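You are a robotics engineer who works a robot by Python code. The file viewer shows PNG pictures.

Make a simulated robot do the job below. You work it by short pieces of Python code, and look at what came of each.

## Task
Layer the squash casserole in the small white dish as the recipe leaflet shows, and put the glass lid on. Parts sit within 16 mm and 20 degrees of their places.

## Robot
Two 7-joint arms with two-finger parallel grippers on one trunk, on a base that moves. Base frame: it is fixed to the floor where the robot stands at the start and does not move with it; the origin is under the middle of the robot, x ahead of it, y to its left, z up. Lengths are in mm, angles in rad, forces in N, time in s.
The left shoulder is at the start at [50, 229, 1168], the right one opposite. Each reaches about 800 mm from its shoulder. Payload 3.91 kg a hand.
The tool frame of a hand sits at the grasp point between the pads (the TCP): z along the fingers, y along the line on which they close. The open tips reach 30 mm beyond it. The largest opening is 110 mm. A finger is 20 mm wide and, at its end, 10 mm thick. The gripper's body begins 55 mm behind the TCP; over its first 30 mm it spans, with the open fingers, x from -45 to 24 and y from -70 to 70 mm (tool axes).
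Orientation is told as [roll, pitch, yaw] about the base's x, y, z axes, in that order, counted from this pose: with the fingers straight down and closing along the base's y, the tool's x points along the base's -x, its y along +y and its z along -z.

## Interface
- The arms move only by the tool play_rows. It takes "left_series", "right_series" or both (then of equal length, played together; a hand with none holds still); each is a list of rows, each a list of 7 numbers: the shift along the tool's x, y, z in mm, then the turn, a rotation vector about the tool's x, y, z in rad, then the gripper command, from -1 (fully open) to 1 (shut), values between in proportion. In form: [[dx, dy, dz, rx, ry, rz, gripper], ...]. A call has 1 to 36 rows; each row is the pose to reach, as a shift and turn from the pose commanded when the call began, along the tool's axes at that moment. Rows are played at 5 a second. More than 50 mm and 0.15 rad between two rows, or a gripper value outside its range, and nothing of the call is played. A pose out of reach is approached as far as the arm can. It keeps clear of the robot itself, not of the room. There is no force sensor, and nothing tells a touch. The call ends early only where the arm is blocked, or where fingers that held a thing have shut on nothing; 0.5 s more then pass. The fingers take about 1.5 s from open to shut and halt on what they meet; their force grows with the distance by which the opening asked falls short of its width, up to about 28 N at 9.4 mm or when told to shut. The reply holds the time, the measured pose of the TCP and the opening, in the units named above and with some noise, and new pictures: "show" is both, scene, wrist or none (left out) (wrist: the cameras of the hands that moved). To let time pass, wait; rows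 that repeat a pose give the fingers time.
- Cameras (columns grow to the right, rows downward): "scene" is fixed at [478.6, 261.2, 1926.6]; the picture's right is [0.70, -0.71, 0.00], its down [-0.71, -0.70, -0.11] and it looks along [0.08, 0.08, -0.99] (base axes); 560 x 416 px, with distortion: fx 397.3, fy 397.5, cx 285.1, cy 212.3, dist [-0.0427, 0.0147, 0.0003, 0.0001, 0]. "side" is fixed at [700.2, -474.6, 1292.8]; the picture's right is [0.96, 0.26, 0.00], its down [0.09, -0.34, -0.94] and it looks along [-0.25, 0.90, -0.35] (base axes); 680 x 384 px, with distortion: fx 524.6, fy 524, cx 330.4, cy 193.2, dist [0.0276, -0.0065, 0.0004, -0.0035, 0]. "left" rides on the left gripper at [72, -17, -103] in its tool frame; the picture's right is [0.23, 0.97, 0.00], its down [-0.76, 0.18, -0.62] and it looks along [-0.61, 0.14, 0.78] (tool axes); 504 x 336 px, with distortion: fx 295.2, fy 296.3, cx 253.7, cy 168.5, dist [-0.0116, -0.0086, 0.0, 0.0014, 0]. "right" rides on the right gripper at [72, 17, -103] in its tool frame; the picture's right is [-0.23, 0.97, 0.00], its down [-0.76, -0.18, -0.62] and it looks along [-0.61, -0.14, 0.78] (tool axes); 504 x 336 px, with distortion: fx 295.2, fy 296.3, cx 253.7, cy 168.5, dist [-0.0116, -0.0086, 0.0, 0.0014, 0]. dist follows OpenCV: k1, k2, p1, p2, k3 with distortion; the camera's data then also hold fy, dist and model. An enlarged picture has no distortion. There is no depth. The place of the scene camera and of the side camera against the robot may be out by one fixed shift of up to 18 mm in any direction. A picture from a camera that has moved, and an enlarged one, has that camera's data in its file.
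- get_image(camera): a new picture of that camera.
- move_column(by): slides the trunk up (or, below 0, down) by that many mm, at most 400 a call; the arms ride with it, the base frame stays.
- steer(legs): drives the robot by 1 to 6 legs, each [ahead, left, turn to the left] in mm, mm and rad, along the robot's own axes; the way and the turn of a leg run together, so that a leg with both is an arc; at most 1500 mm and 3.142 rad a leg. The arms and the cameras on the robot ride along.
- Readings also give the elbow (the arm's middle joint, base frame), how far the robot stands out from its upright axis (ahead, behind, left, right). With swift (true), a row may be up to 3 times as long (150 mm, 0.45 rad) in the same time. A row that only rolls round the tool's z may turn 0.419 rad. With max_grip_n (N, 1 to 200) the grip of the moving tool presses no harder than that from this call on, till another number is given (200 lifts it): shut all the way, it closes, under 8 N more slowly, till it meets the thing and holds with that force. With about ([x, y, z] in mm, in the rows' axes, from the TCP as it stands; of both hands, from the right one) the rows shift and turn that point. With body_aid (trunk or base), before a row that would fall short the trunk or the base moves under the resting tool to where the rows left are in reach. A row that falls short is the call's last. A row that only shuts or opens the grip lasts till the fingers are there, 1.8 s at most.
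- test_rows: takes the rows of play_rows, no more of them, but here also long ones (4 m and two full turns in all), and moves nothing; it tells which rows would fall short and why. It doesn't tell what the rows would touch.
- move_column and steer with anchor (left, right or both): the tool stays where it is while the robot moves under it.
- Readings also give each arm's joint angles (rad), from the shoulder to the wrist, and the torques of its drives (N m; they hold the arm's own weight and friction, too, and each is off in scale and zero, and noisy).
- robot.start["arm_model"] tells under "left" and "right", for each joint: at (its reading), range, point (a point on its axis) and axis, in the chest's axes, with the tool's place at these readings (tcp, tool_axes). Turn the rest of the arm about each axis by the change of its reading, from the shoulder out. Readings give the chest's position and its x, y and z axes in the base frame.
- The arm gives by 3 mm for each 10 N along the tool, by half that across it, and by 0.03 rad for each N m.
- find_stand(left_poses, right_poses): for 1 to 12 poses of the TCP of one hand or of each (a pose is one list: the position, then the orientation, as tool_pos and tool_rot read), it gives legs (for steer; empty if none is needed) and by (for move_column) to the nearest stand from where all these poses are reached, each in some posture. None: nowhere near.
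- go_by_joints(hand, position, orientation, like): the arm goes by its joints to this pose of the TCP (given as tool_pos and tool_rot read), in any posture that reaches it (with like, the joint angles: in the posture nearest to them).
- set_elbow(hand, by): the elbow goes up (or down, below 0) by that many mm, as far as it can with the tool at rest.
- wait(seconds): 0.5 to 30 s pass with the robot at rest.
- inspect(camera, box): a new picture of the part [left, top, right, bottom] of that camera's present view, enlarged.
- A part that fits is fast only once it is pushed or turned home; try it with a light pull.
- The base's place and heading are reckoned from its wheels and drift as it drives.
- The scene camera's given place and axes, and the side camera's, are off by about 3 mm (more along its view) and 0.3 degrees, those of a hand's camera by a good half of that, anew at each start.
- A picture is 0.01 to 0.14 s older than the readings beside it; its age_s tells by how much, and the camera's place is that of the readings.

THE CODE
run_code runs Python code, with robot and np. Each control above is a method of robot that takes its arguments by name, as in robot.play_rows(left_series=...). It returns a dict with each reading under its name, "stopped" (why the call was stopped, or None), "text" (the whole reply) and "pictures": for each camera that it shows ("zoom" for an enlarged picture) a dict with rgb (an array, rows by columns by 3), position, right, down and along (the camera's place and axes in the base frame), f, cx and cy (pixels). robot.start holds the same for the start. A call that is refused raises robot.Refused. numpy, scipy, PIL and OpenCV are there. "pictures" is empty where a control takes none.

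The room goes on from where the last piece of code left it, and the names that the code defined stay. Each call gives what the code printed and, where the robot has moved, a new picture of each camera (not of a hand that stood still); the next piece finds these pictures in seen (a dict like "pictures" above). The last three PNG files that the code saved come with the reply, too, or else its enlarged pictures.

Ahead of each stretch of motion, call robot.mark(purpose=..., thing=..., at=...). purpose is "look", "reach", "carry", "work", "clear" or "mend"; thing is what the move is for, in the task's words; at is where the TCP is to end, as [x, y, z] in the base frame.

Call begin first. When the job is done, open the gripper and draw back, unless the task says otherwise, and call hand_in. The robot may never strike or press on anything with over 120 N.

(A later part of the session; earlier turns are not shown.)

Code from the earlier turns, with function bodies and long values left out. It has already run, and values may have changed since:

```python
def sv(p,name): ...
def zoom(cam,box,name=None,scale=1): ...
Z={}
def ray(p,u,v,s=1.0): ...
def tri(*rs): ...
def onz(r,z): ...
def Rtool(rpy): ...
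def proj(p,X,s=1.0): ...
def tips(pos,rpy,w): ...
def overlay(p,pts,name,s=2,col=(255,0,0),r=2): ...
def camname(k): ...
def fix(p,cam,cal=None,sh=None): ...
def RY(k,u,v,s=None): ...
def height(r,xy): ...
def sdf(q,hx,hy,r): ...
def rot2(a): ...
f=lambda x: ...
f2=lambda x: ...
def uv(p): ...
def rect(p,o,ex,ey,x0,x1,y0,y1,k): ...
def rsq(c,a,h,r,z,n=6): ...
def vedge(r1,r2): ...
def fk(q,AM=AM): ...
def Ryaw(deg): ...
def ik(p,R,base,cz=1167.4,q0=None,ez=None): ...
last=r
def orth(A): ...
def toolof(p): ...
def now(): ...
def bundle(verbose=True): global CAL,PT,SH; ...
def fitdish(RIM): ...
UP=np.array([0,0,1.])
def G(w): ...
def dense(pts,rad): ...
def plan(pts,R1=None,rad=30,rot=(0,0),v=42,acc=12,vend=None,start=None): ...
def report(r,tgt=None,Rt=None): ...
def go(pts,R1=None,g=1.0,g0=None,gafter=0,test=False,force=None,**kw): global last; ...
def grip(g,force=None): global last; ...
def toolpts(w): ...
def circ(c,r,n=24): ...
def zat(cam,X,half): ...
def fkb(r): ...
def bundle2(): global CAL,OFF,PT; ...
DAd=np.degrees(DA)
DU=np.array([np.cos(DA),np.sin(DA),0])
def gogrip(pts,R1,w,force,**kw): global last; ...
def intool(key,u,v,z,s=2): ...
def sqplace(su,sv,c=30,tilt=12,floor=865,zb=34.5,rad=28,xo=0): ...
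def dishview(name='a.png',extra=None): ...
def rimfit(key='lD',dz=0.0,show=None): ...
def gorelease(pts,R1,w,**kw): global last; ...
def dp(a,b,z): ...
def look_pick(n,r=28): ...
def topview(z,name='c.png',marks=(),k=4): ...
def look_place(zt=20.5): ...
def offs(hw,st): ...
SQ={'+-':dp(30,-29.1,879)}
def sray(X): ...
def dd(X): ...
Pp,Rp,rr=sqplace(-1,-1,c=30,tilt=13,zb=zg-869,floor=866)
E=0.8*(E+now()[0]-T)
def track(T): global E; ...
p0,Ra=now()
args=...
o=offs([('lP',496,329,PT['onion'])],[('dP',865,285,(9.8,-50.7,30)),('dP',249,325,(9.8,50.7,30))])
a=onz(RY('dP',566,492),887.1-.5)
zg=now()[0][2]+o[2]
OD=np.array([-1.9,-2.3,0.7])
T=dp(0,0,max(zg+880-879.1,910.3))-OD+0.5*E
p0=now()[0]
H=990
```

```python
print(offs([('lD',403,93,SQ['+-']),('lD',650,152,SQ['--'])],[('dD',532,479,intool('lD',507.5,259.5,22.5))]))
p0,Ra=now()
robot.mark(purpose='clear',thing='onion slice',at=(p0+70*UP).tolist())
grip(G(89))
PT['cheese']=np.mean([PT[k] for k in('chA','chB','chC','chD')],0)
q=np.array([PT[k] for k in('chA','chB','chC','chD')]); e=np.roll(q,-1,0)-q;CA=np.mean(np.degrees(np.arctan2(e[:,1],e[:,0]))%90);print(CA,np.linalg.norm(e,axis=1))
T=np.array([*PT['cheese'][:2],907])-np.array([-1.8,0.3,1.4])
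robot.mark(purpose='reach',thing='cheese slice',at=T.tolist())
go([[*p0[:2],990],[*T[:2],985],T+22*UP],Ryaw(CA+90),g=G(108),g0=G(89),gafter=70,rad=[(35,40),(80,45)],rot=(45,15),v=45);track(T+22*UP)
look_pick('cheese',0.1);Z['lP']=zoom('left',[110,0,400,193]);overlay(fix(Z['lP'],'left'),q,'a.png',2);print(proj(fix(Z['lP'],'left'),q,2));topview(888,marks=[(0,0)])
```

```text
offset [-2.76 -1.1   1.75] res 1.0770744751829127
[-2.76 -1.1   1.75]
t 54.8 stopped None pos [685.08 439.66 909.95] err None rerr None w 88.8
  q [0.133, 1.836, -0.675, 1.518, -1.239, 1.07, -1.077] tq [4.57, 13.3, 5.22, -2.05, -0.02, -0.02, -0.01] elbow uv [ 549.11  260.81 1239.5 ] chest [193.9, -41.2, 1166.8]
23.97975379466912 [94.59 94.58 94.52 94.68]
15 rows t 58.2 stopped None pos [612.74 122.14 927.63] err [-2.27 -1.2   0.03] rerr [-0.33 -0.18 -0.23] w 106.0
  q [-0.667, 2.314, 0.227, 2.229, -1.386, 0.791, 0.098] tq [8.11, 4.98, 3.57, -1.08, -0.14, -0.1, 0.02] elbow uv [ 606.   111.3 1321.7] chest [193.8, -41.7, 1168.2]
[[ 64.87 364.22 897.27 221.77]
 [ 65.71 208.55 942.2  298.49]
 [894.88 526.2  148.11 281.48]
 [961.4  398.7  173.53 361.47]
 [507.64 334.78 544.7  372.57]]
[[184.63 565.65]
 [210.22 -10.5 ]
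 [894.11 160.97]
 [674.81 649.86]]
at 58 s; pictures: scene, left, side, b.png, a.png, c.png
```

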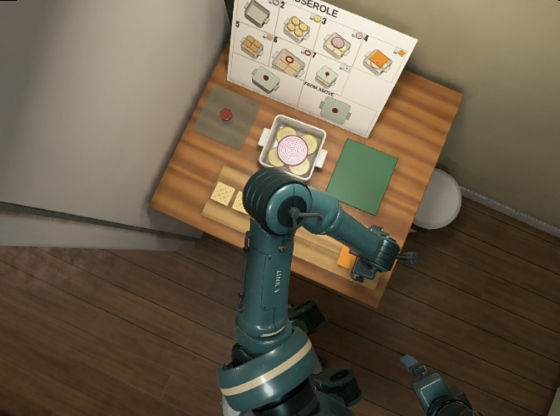

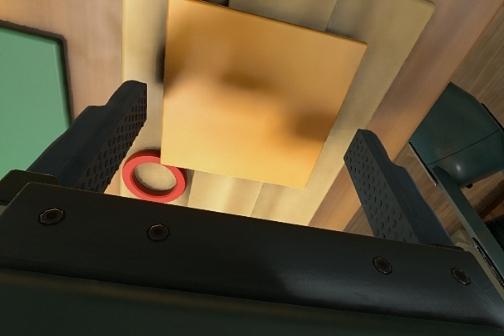

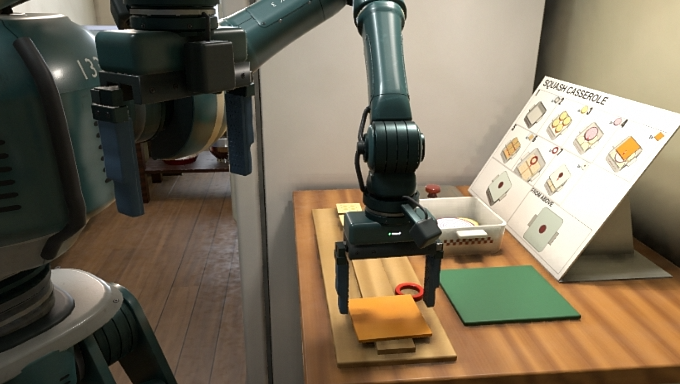

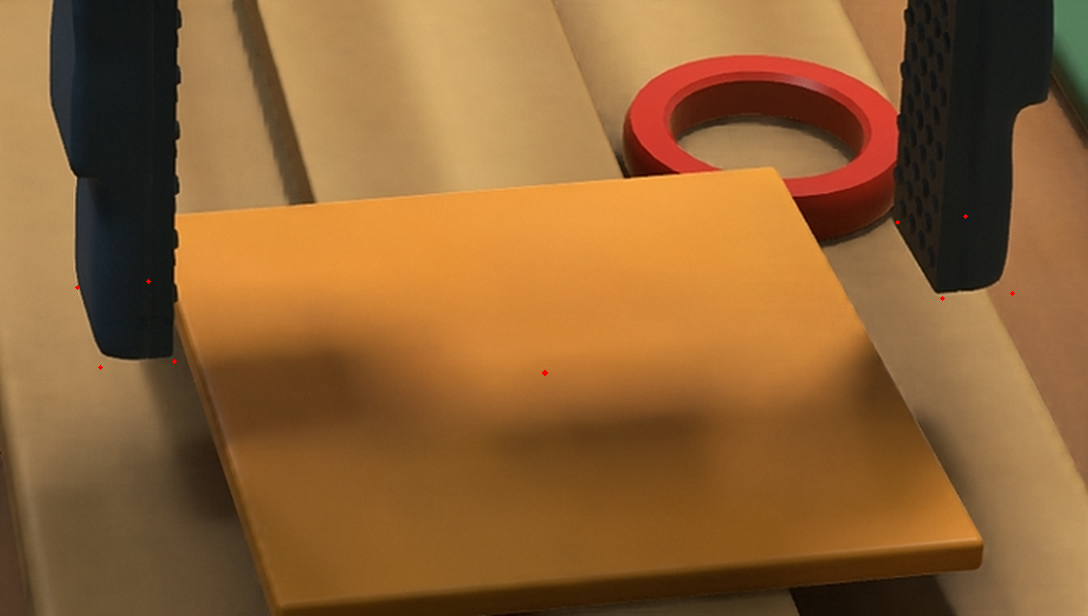

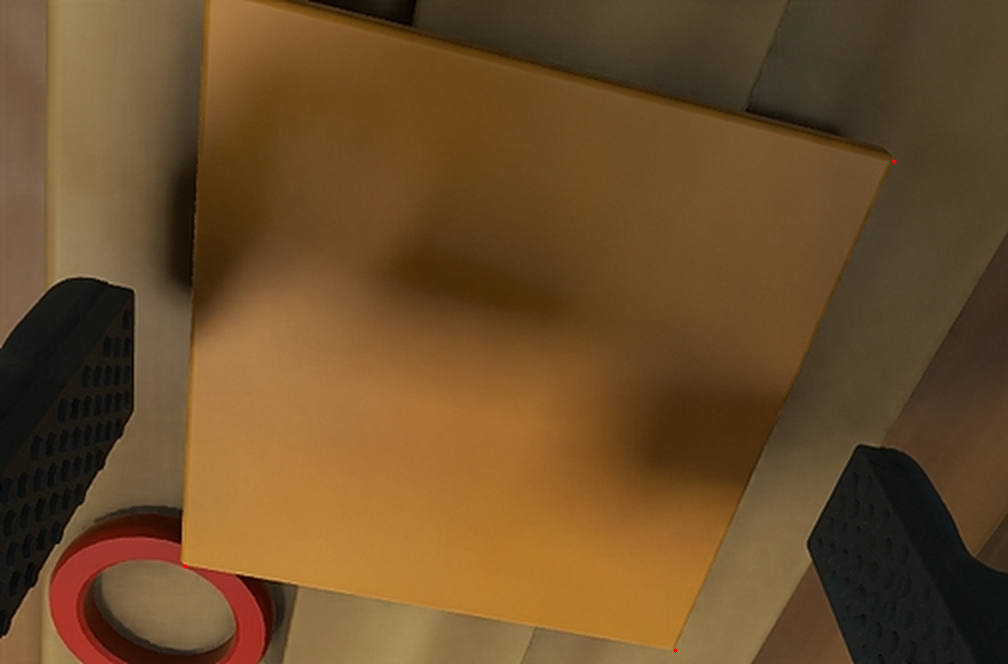

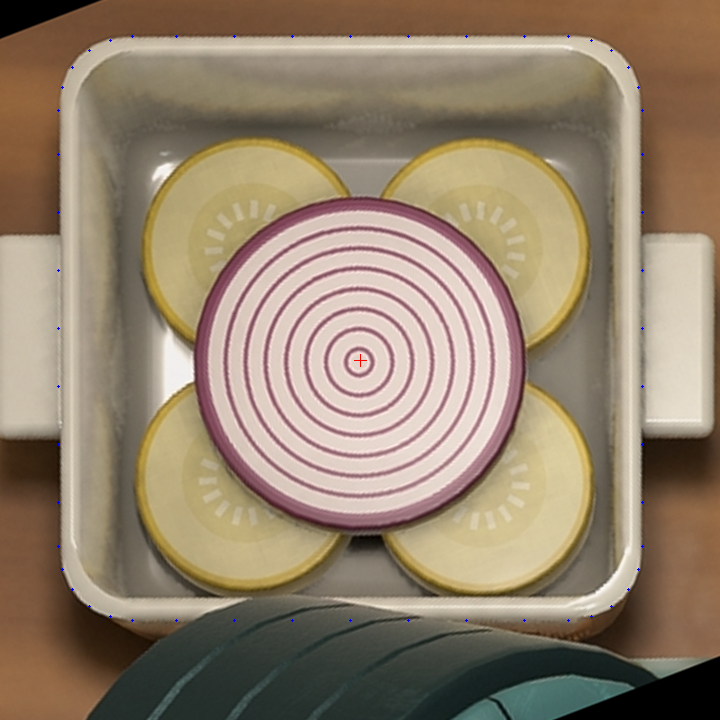

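```python
o=offs([('lP',181,564,PT['chA']),('lP',893,159,PT['chC']),('lP',675,650,PT['chD'])],[('dP',937,293,(9.8,-53.7,30)),('dP',172,357,(9.8,53.7,30))])
assert np.linalg.norm(o)<5
T=np.array([*PT['cheese'][:2],906.5])-o+0.5*E
robot.mark(purpose='reach',thing='cheese slice',at=T.tolist())
gogrip([T],Ryaw(CA+90),108,8);track(T)
zg=now()[0][2]+o[2];print(zg,E)
assert 90<last['left_grip_width']<97
OD=np.array([-2.0,-1.6,1.3])
T=dp(-0.3,-0.2,zg+889-879.2)-OD+0.6*E
p0=now()[0];H=988
robot.mark(purpose='carry',thing='cheese slice',at=T.tolist())
go([[*p0[:2],H],[*T[:2],H],T],Ryaw(DAd+90),rad=[(55,70),(40,30)],rot=(30,30),v=40,vend=3);track(T)
look_place(zg-883.3)
```

```text
offset [-0.38  0.13  0.2 ] res 0.3573384148967791
4 rows t 60.3 stopped None pos [613.77 123.8  906.08] err [ 1.49  0.33 -0.11] rerr [0.06 0.16 0.33] w 96.0
  q [-0.744, 2.335, 0.227, 2.208, -1.436, 0.744, 0.14] tq [8.16, 4.49, 3.72, -1.22, -0.08, -0.02, -0.01] elbow uv [ 614.67   99.6  1316.7 ] chest [193.9, -41.7, 1168.2]
906.2848182059003 [-0.9   0.2  -0.26]
19 rows t 64.4 stopped None pos [685.99 438.62 916.2 ] err [0.76 0.76 1.57] rerr [-0.05 -0.06 -0.37] w 96.0
  q [0.15, 1.84, -0.672, 1.518, -1.239, 1.087, -1.084] tq [4.04, 12.33, 4.29, -2.07, 0.02, -0.02, -0.07] elbow uv [ 546.04  263.71 1238.4 ] chest [193.3, -41.8, 1168.1]
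rim n 8 offset (true-now) [ -2.8   -1.22 -12.7 ] rms 0.4652734295226827
centre px [506.33 261.15] [547.51 459.09]
at 64 s; pictures: scene, left, side, a.png, b.png
```

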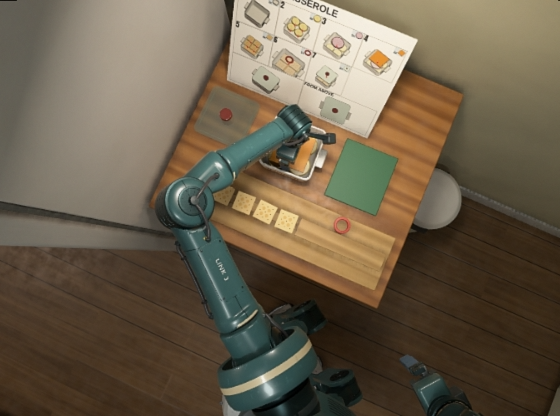

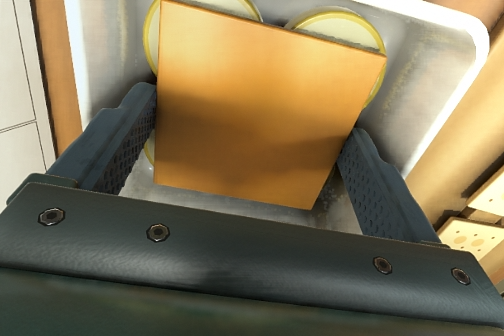

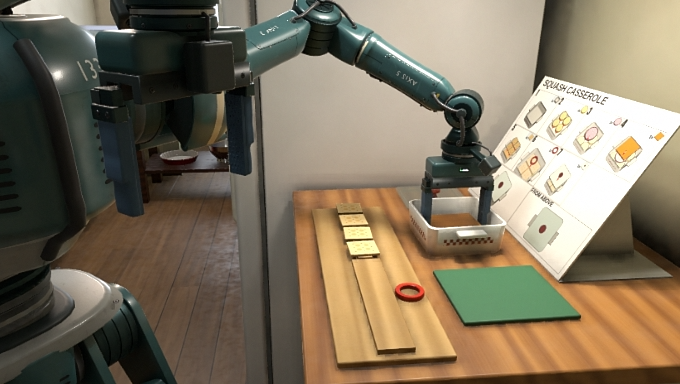

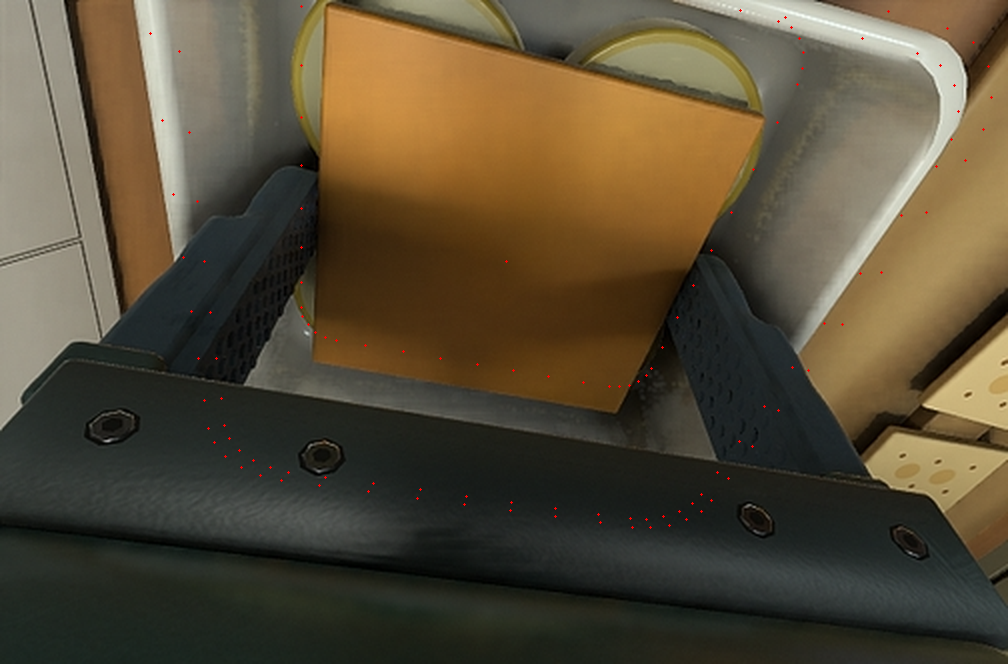

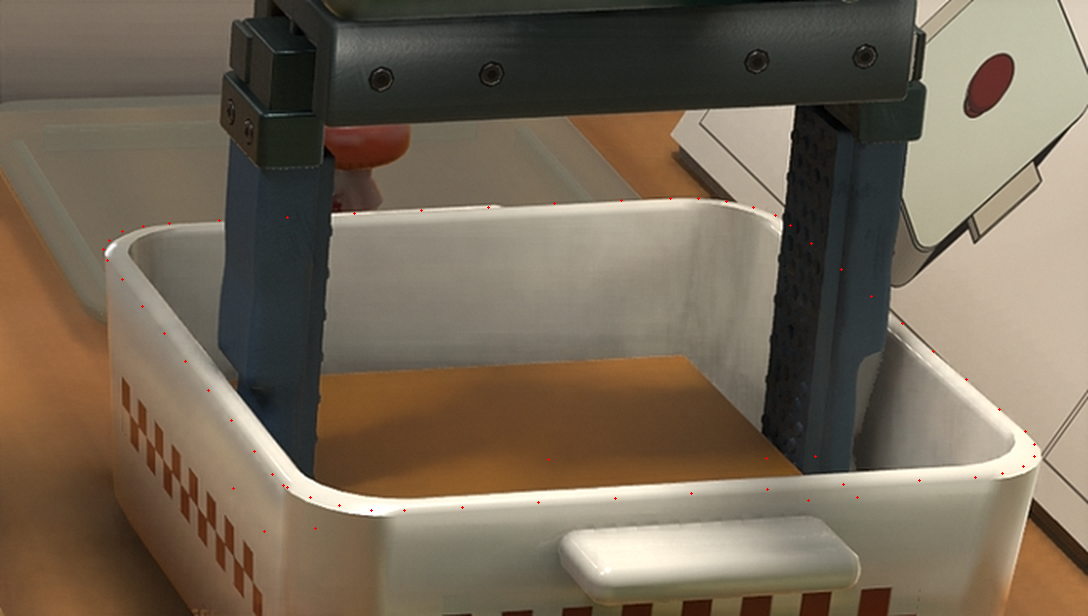

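```python
CRA={}
for k,c in {'cr1':[(185,157),(345,230),(268,391),(108,317)],'cr2':[(379,246),(543,310),(477,475),(311,411)],'cr3':[(591,329),(750,408),(669,568),(510,488)],'cr4':[(784,421),(949,486),(883,653),(717,587)]}.items():
    q=np.array([onz(RY('s_cr',*x),884) for x in c]); e=np.roll(q,-1,0)-q;CRA[k]=np.mean(np.degrees(np.arctan2(e[:,1],e[:,0]))%90)
print(CRA)
p0,Ra=now()
robot.mark(purpose='clear',thing='cheese slice',at=(p0+70*UP).tolist())
grip(G(100))
T=np.array([*PT['cr4'][:2],909])-np.array([-1.3,-1.0,1.2])
robot.mark(purpose='reach',thing='cracker',at=T.tolist())
go([[*p0[:2],986],[*T[:2],982],T+20*UP],Ryaw(CRA['cr4']+90),g=G(64),g0=G(100),gafter=45,rad=[(35,40),(50,40)],rot=(45,15),v=42);track(T+20*UP)
look_pick('cr4',0.1);topview(893,marks=[(0,0),(48,48),(48,-48),(-48,48),(-48,-48)])
```

```text
{'cr1': np.float64(19.797067642021783), 'cr2': np.float64(23.13470788203519), 'cr3': np.float64(17.87701680548606), 'cr4': np.float64(22.77452838506194)}
t 65.0 stopped None pos [687.48 438.5  915.39] err None rerr None w 99.8
  q [0.15, 1.838, -0.674, 1.518, -1.241, 1.087, -1.084] tq [4.72, 13.79, 5.09, -1.78, -0.02, -0.11, 0.01] elbow uv [ 547.7   263.28 1238.4 ] chest [193.3, -41.8, 1168.0]
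12 rows t 67.9 stopped None pos [538.57 317.4  926.39] err [-1.86 -0.27 -1.41] rerr [-0.01 -0.26 -0.05] w 66.8
  q [0.25, 2.239, -0.967, 2.327, -1.414, 0.696, -0.578] tq [1.9, 9.03, 3.18, -1.46, -0.04, -0.09, -0.06] elbow uv [ 487.98  250.74 1342.1 ] chest [193.8, -41.7, 1168.6]
[[221.77 403.87 723.79 265.82]
 [236.51 255.97 748.45 313.65]
 [741.26 505.22 348.01 287.36]
 [796.97 374.92 364.95 336.09]
 [508.07 335.84 546.85 366.46]]
at 68 s; pictures: scene, left, side, a.png, b.png, c.png
```

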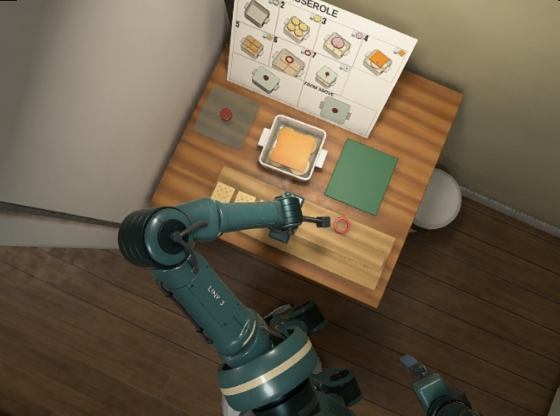

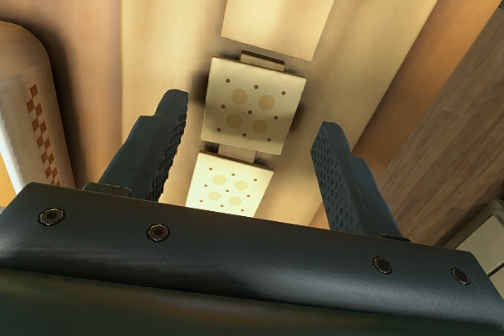

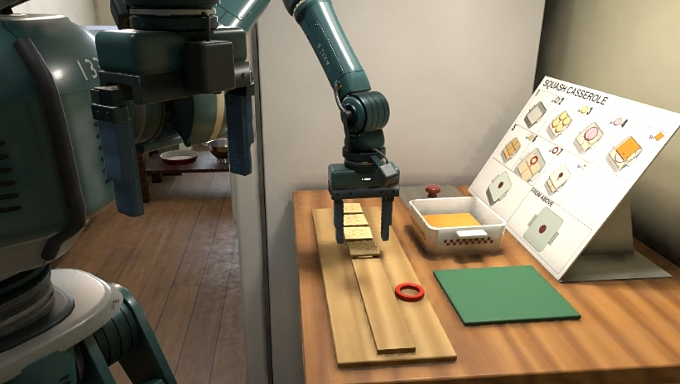

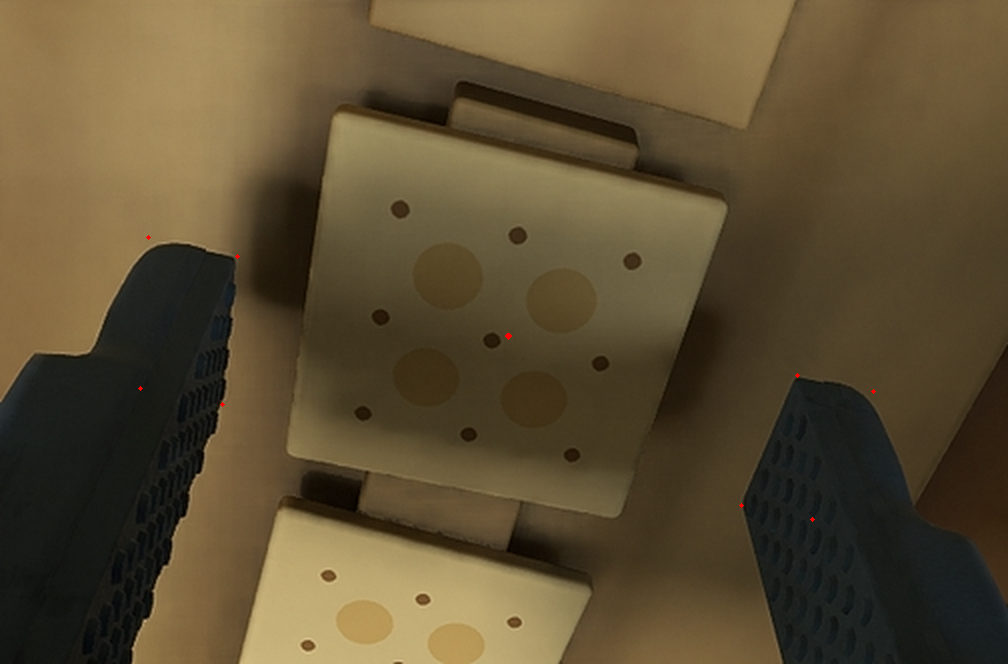

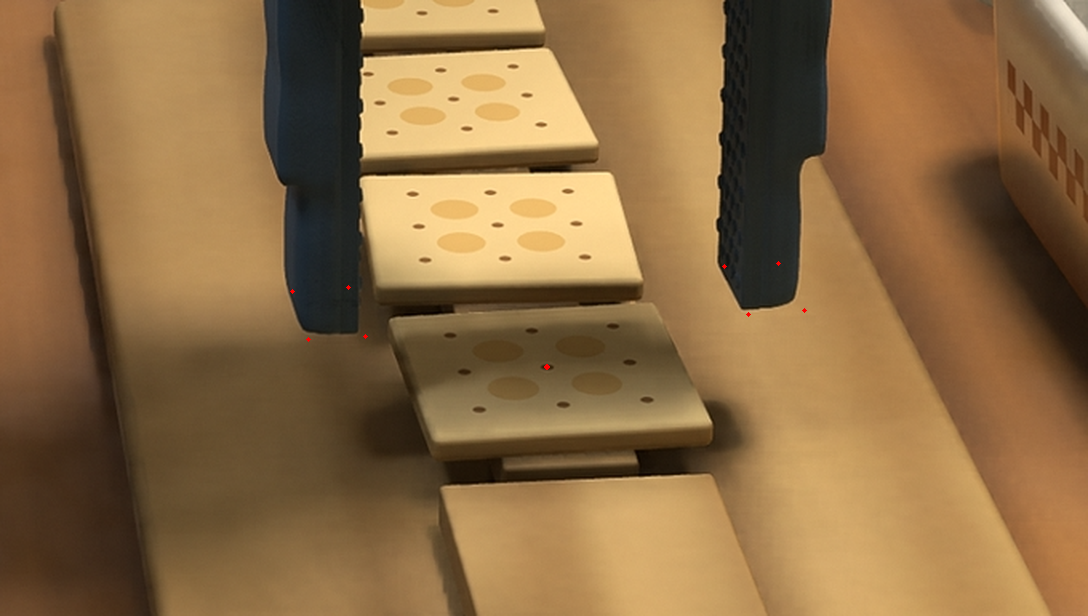

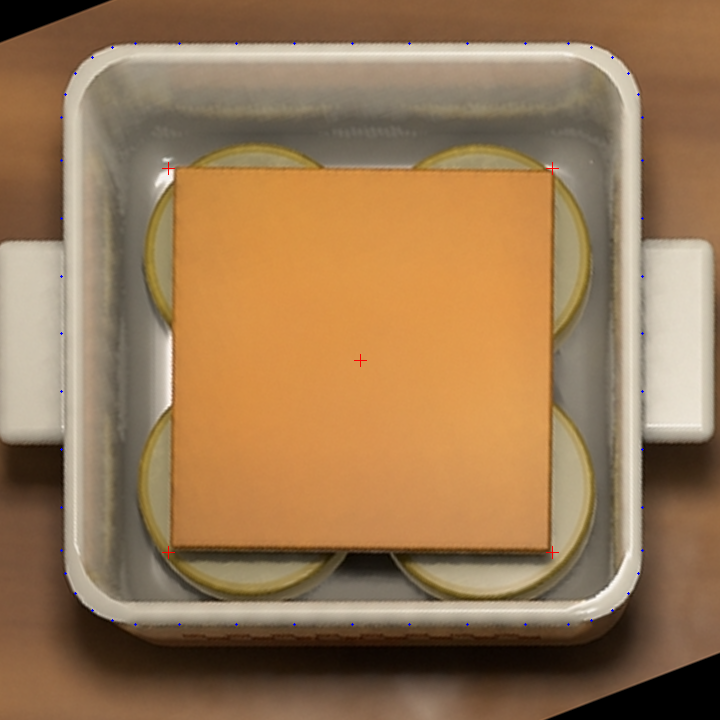

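```python
print('cheese top',tri(sray(dp(48,46.5,893)),RY('dD',685,355)))
o=offs([('lP',492,340.5,PT['cr4'])],[('dP',742,309,(9.8,-34.1,30)),('dP',358,333,(9.8,34.1,30))])
a=onz(RY('dP',570,434),883.6);print('cracker bottom',height(RY('dP',570,453),a))
assert np.linalg.norm(o)<5
T=np.array([*PT['cr4'][:2],908.8])-o+0.6*E
robot.mark(purpose='reach',thing='cracker',at=T.tolist())
gogrip([T],Ryaw(CRA['cr4']+90),64,6);track(T)
zg=now()[0][2]+o[2];print(zg,E)
assert 46<last['left_grip_width']<52
OD=np.array([-2.0,-1.6,1.3])
T=dp(26.3,27,max(zg+893-879.2,923.3))-OD+0.6*E
p0=now()[0];H=985
robot.mark(purpose='carry',thing='cracker',at=T.tolist())
go([[*p0[:2],H],[*(T-4*DU)[:2],H],T],Ryaw(DAd+90),rad=[(45,50),(40,30)],rot=(30,30),v=40,vend=3);track(T)
look_place(zg-883.8)
```

```text
cheese top (array([709.67, 498.13, 893.65]), [0.4, 0.4])
offset [-0.67 -2.57  1.83] res 0.12886191758617588
cracker bottom [548.51 292.62 879.94]
4 rows t 70.2 stopped None pos [540.12 318.47 908.38] err [ 1.27 -1.01  1.58] rerr [0.47 0.24 0.09] w 49.6
  q [0.204, 2.187, -0.972, 2.304, -1.487, 0.675, -0.525] tq [2.39, 9.73, 3.16, -0.89, -0.05, -0.03, 0.0] elbow uv [ 500.34  250.26 1332.1 ] chest [193.9, -41.6, 1168.6]
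910.2051332873897 [-0.24 -0.5   1.03]
17 rows t 73.9 stopped None pos [698.03 473.31 923.7 ] err [-1.15  0.31  0.38] rerr [-0.49 -0.26 -0.07] w 49.6
  q [0.14, 1.787, -0.623, 1.349, -1.222, 1.164, -1.213] tq [3.49, 12.51, 4.87, -1.93, -0.01, 0.13, 0.05] elbow uv [ 552.16  263.17 1223.1 ] chest [193.7, -41.9, 1168.6]
rim n 11 offset (true-now) [-2.81 -1.41  4.32] rms 0.23567180469242982
centre px [506.35 254.33] [621.36 378.84]
at 74 s; pictures: scene, left, side, a.png, b.png
```

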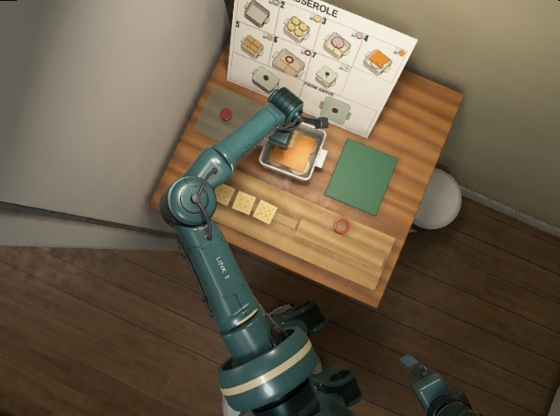

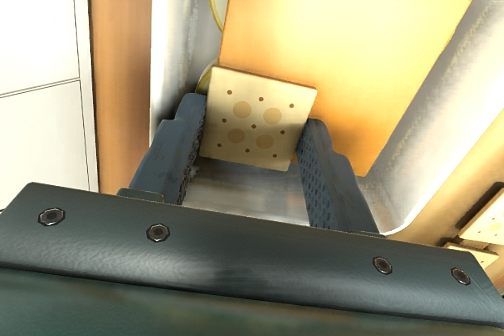

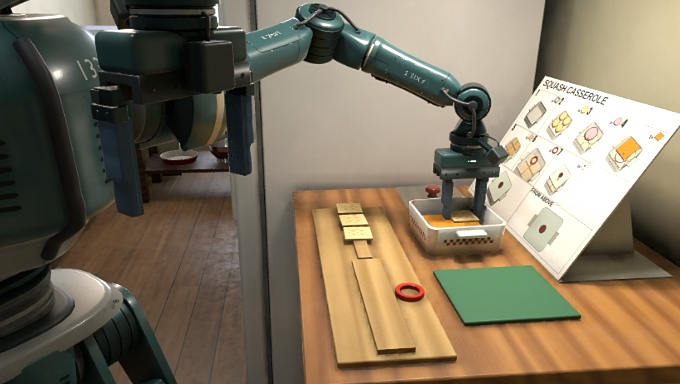

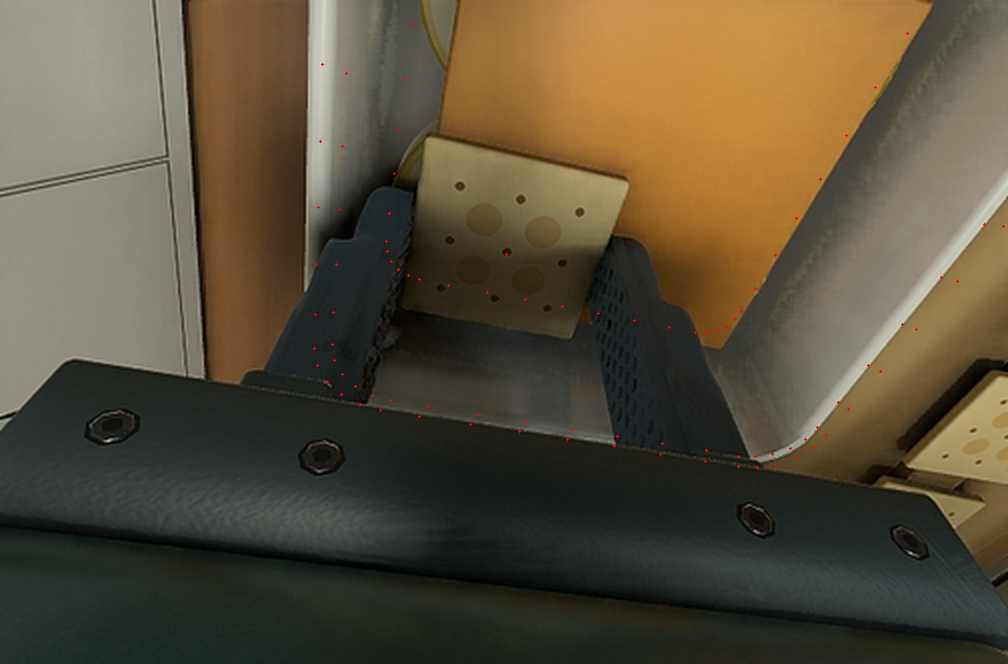

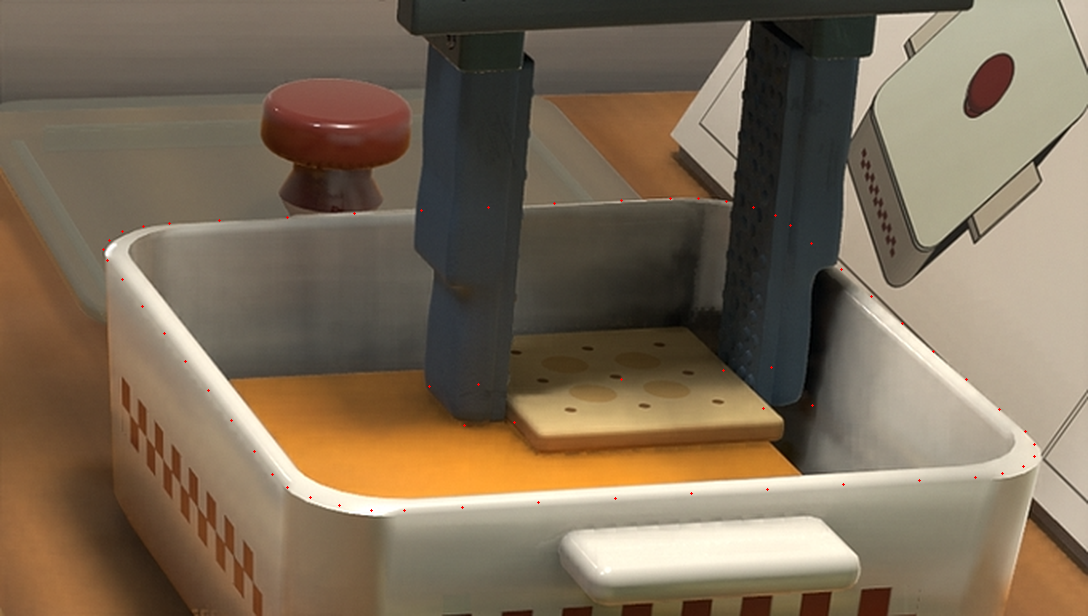

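```python
def next_cracker(n,back,w0=53.6):
    global T
    p0,Ra=now()
    robot.mark(purpose='clear',thing='cracker',at=(p0+55*UP).tolist())
    grip(G(w0))
    T=np.array([*PT[n][:2],909.2])-np.array([-0.8,-2.7,1.8])
    robot.mark(purpose='reach',thing='cracker',at=T.tolist())
    go([np.array([*p0[:2],984])+back,[*T[:2],980],T+20*UP],Ryaw(CRA[n]+90),g=G(64),g0=G(w0),gafter=40,rad=[(35,40),(45,40)],rot=(40,15),v=42);track(T+20*UP)
    look_pick(n,0.1);topview(897.3,marks=[(27,27),(27,-27),(-27,27),(-27,-27)])
next_cracker('cr3',-2*DU)
```

```text
t 74.6 stopped None pos [697.95 473.16 923.51] err None rerr None w 53.5
  q [0.138, 1.785, -0.621, 1.349, -1.223, 1.166, -1.211] tq [3.73, 12.58, 4.84, -2.07, 0.02, 0.09, -0.05] elbow uv [ 552.16  263.17 1223.1 ] chest [193.7, -41.8, 1168.6]
12 rows t 77.4 stopped None pos [520.66 375.87 926.14] err [ 2.34  0.05 -1.26] rerr [-0.13  0.12  0.39] w 62.7
  q [0.379, 2.293, -1.208, 2.231, -1.293, 0.667, -0.972] tq [0.46, 9.24, 3.16, -1.33, -0.11, -0.1, 0.03] elbow uv [ 458.88  264.22 1348.5 ] chest [193.9, -41.6, 1168.6]
[[208.42 404.47 728.54 271.82]
 [224.47 257.97 742.67 314.67]
 [693.9  499.18 392.71 277.15]
 [748.23 369.13 400.19 320.24]
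 [505.96 335.39 545.87 359.03]]
at 77 s; pictures: scene, left, side, a.png, b.png, c.png
```

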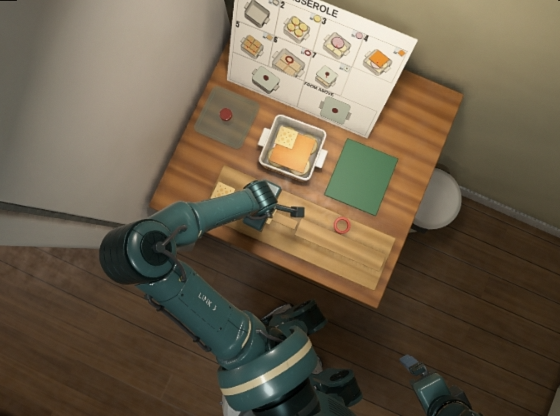

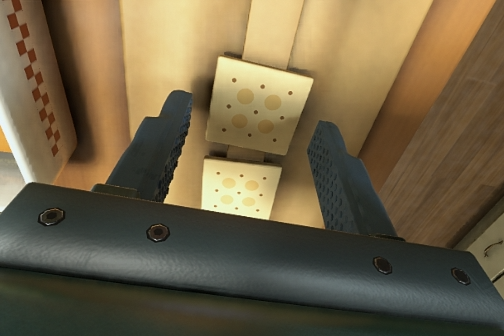

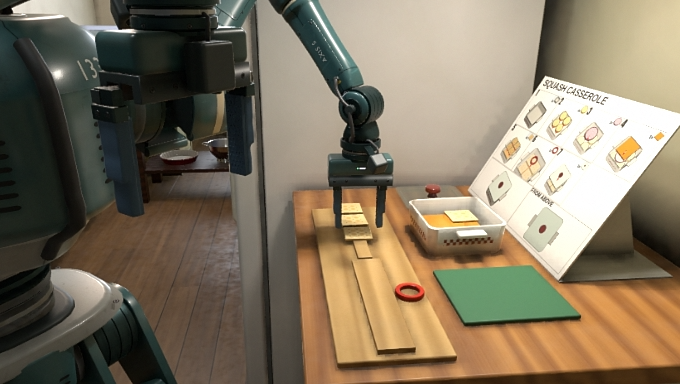

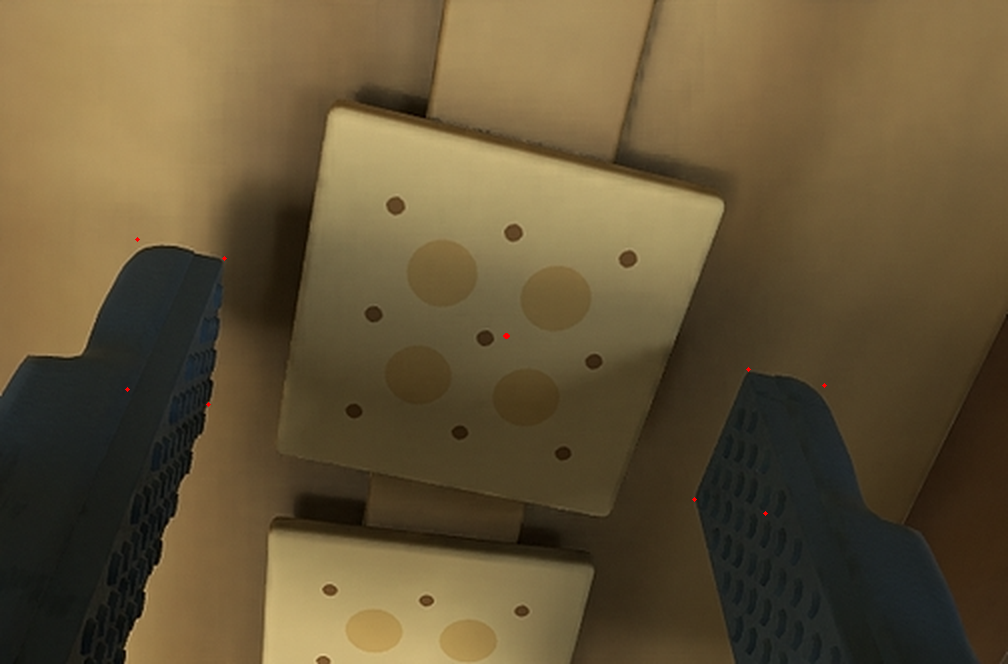

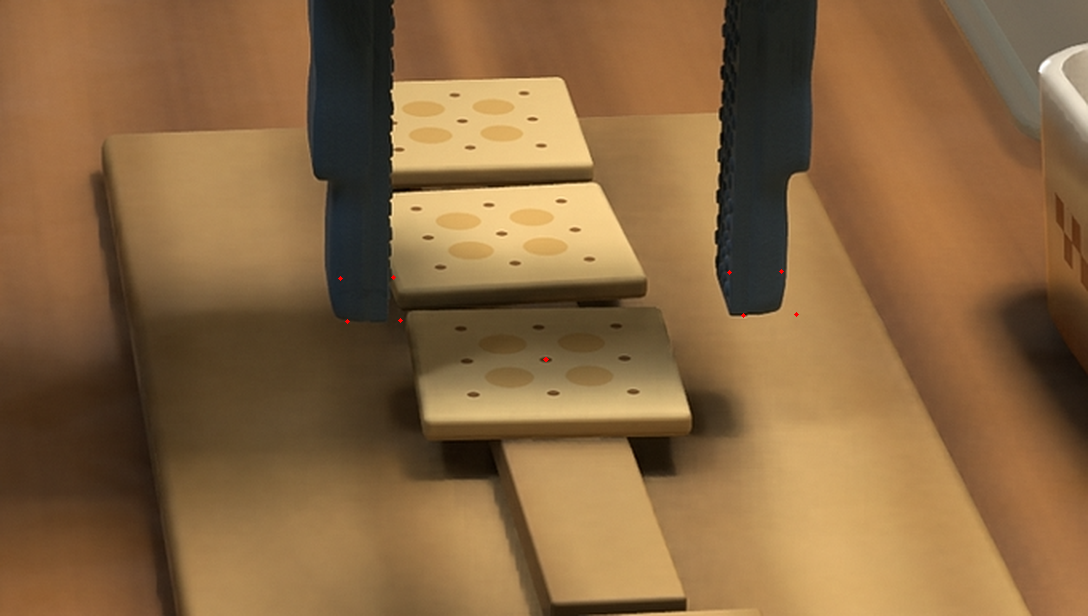

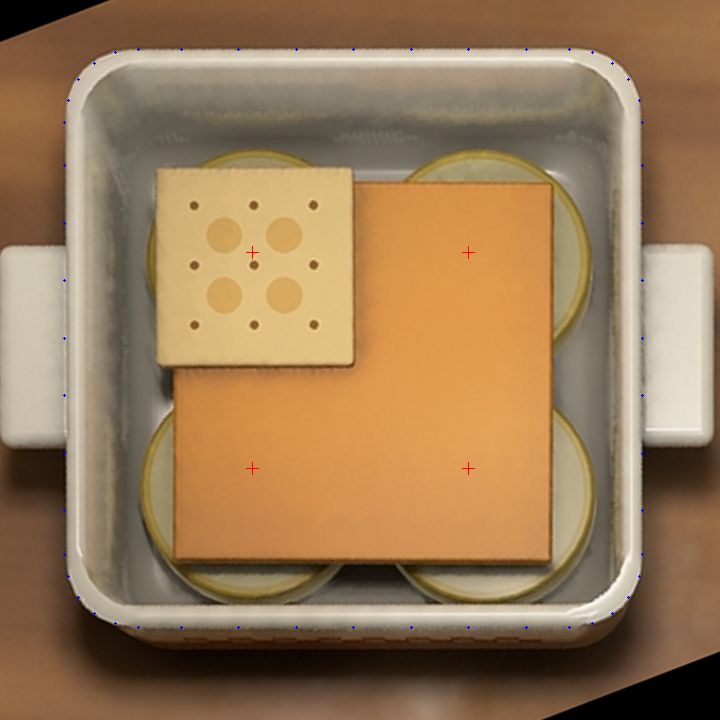

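```python
CR={'++':dp(23.8,26.5,897.3)}
o=offs([('lP',485.5,338,PT['cr3'])],[('dP',730,315,(9.8,-32.1,30)),('dP',387,321,(9.8,32.1,30))])
assert np.linalg.norm(o)<5
T=np.array([*PT['cr3'][:2],909.3])-o+0.6*E
robot.mark(purpose='reach',thing='cracker',at=T.tolist())
gogrip([T],Ryaw(CRA['cr3']+90),64,6);track(T)
zg=now()[0][2]+o[2];print(zg,E)
assert 46<last['left_grip_width']<52
OD=np.array([-2.0,-1.6,0.8])
T=dp(27,-27.5,max(zg+893.5-879.8,924.6))-OD+0.6*E
p0=now()[0];H=985
robot.mark(purpose='carry',thing='cracker',at=T.tolist())
go([[*p0[:2],H],[*(T-4*DU)[:2],H],T],Ryaw(DAd+90),rad=[(45,50),(40,30)],rot=(30,30),v=40,vend=3.5);track(T)
look_place(zg-883.8)
```

```text
offset [-1.99 -1.91  0.43] res 0.05716015882731851
4 rows t 79.7 stopped None pos [519.41 376.11 907.65] err [-0.69  1.13 -1.15] rerr [ 0.32 -0.17 -0.09] w 49.7
  q [0.34, 2.25, -1.22, 2.225, -1.368, 0.616, -0.916] tq [0.9, 9.81, 3.06, -1.26, -0.05, -0.03, 0.0] elbow uv [ 470.64  261.07 1341.6 ] chest [193.9, -41.6, 1168.6]
908.0827159136049 [ 0.23  0.84 -1.01]
15 rows t 83.1 stopped None pos [720.58 422.56 923.61] err [-1.26 -1.54  0.41] rerr [ 0.07  0.05 -0.27] w 49.7
  q [-0.187, 1.777, -0.248, 1.421, -1.285, 1.18, -1.051] tq [6.06, 12.77, 5.34, -1.95, 0.01, -0.1, -0.05] elbow uv [ 566.96  249.31 1221.4 ] chest [193.9, -41.6, 1168.7]
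rim n 14 offset (true-now) [-3.76 -1.3  -0.07] rms 0.2125802031184833
centre px [506.33 258.58] [735.25 482.42]
at 83 s; pictures: scene, left, side, a.png, b.png
```

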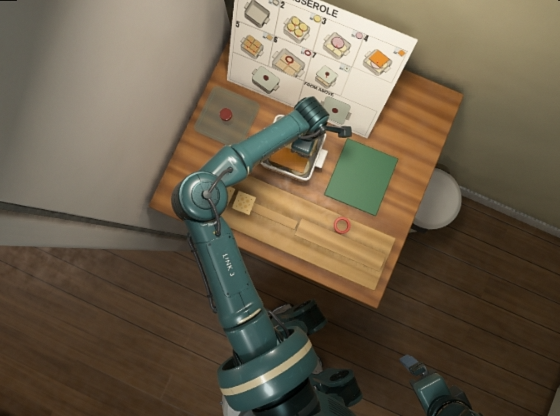

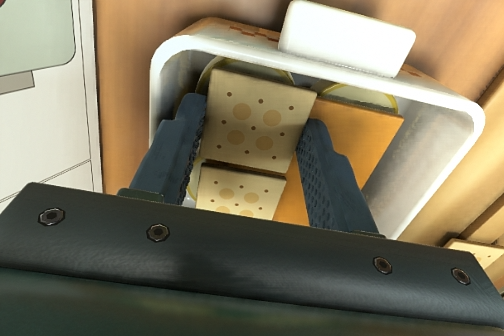

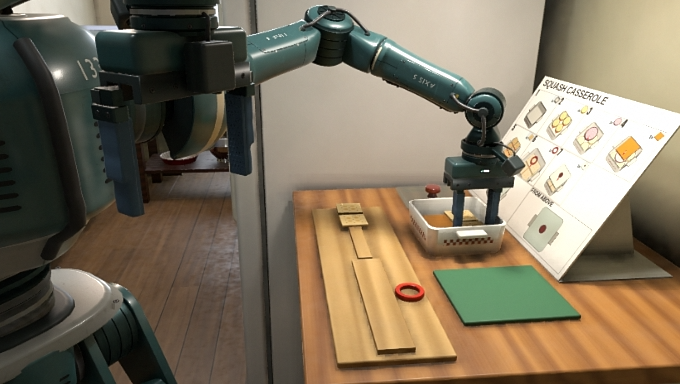

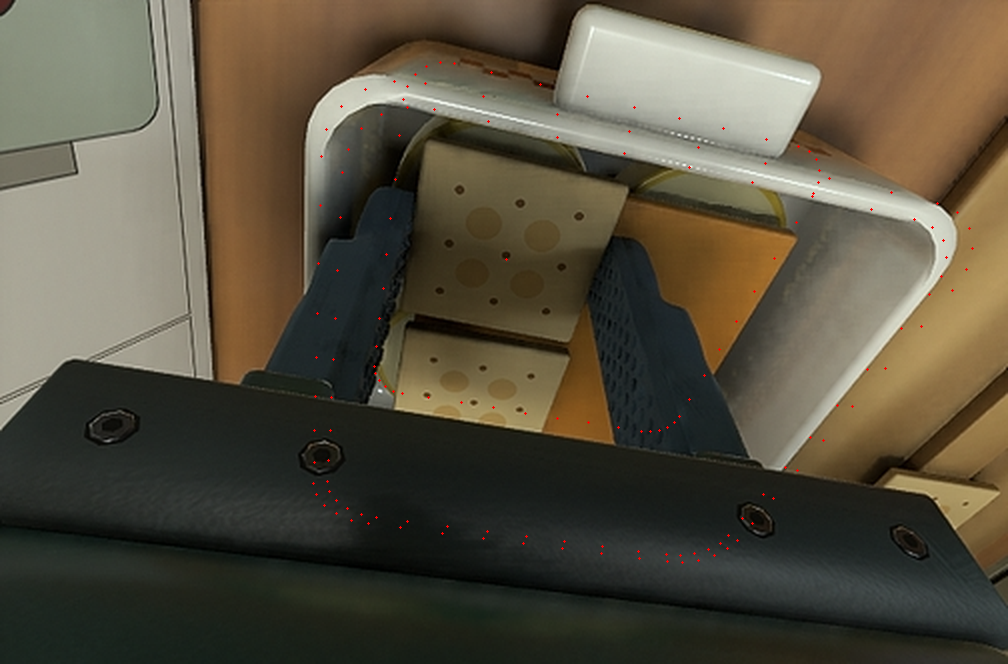

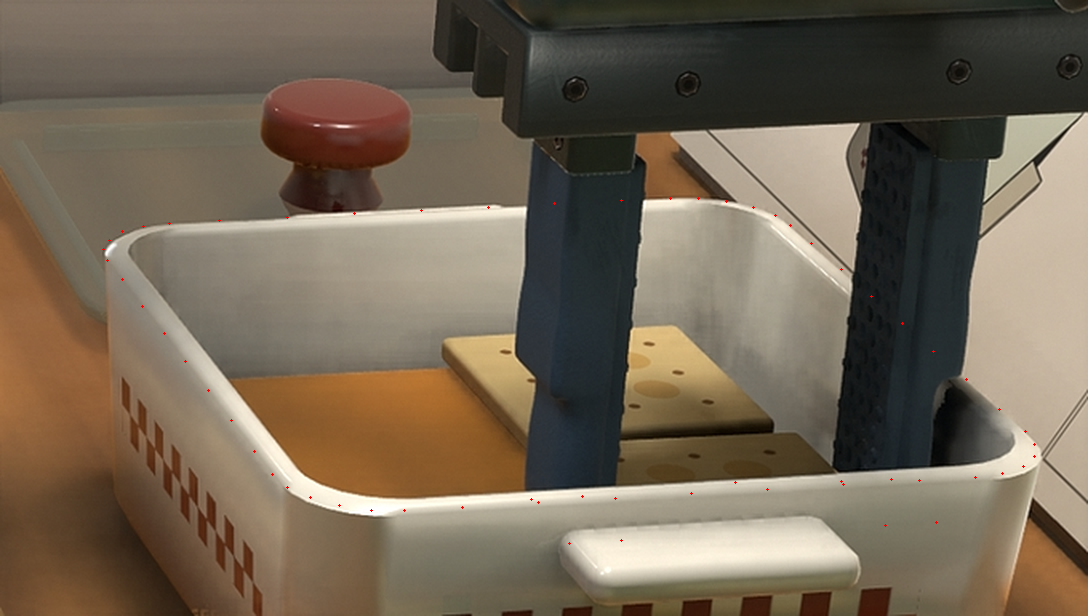

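```python
o=offs([('lD',473.5,403,CR['++'])],[('dD',770,451,intool('lD',440,290.5,25)),('dD',695,455,intool('lD',493.5,301.5,25))])
p,R=now();c=dd(p+o+R@intool('lD',506,255.5,25));print(c,p+o)
T=p+(26.8-c[0])*DU+max(0,924.5-(p+o)[2])*UP
robot.mark(purpose='carry',thing='cracker',at=T.tolist())
go([T],None);track(T)
next_cracker('cr2',-2*DU)
```

```text
offset [-1.85 -2.81  0.68] res 0.5735001491723191
[ 25.4  -29.57 899.29] [718.73 419.76 924.29]
1 rows t 83.5 stopped None pos [720.41 424.78 923.27] err [-1.45  1.66 -0.55] rerr None w 49.7
  q [-0.192, 1.773, -0.239, 1.415, -1.286, 1.183, -1.052] tq [5.23, 12.79, 5.46, -2.07, -0.08, 0.0, -0.04] elbow uv [ 570.35  248.65 1220.5 ] chest [193.9, -41.7, 1168.7]
t 84.1 stopped None pos [720.76 424.47 923.29] err None rerr None w 53.6
  q [-0.197, 1.772, -0.232, 1.415, -1.288, 1.185, -1.051] tq [5.92, 13.49, 5.12, -1.7, 0.0, -0.02, -0.04] elbow uv [ 570.35  248.65 1220.5 ] chest [193.8, -41.7, 1168.7]
12 rows t 86.8 stopped None pos [498.07 431.89 928.36] err [ 1.2  -0.45  0.96] rerr [-0.29  0.08 -0.15] w 62.7
  q [0.492, 2.337, -1.389, 2.117, -1.168, 0.681, -1.183] tq [-0.77, 9.73, 3.31, -2.0, -0.11, -0.08, 0.03] elbow uv [ 431.01  276.15 1347.1 ] chest [194.0, -41.6, 1168.7]
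[[213.15 412.36 705.72 263.07]
 [229.51 263.   725.91 300.11]
 [708.12 508.95 393.94 277.34]
 [763.5  376.36 408.44 314.94]
 [506.75 335.13 545.95 358.11]]
at 87 s; pictures: scene, left, side, a.png, b.png, c.png
```

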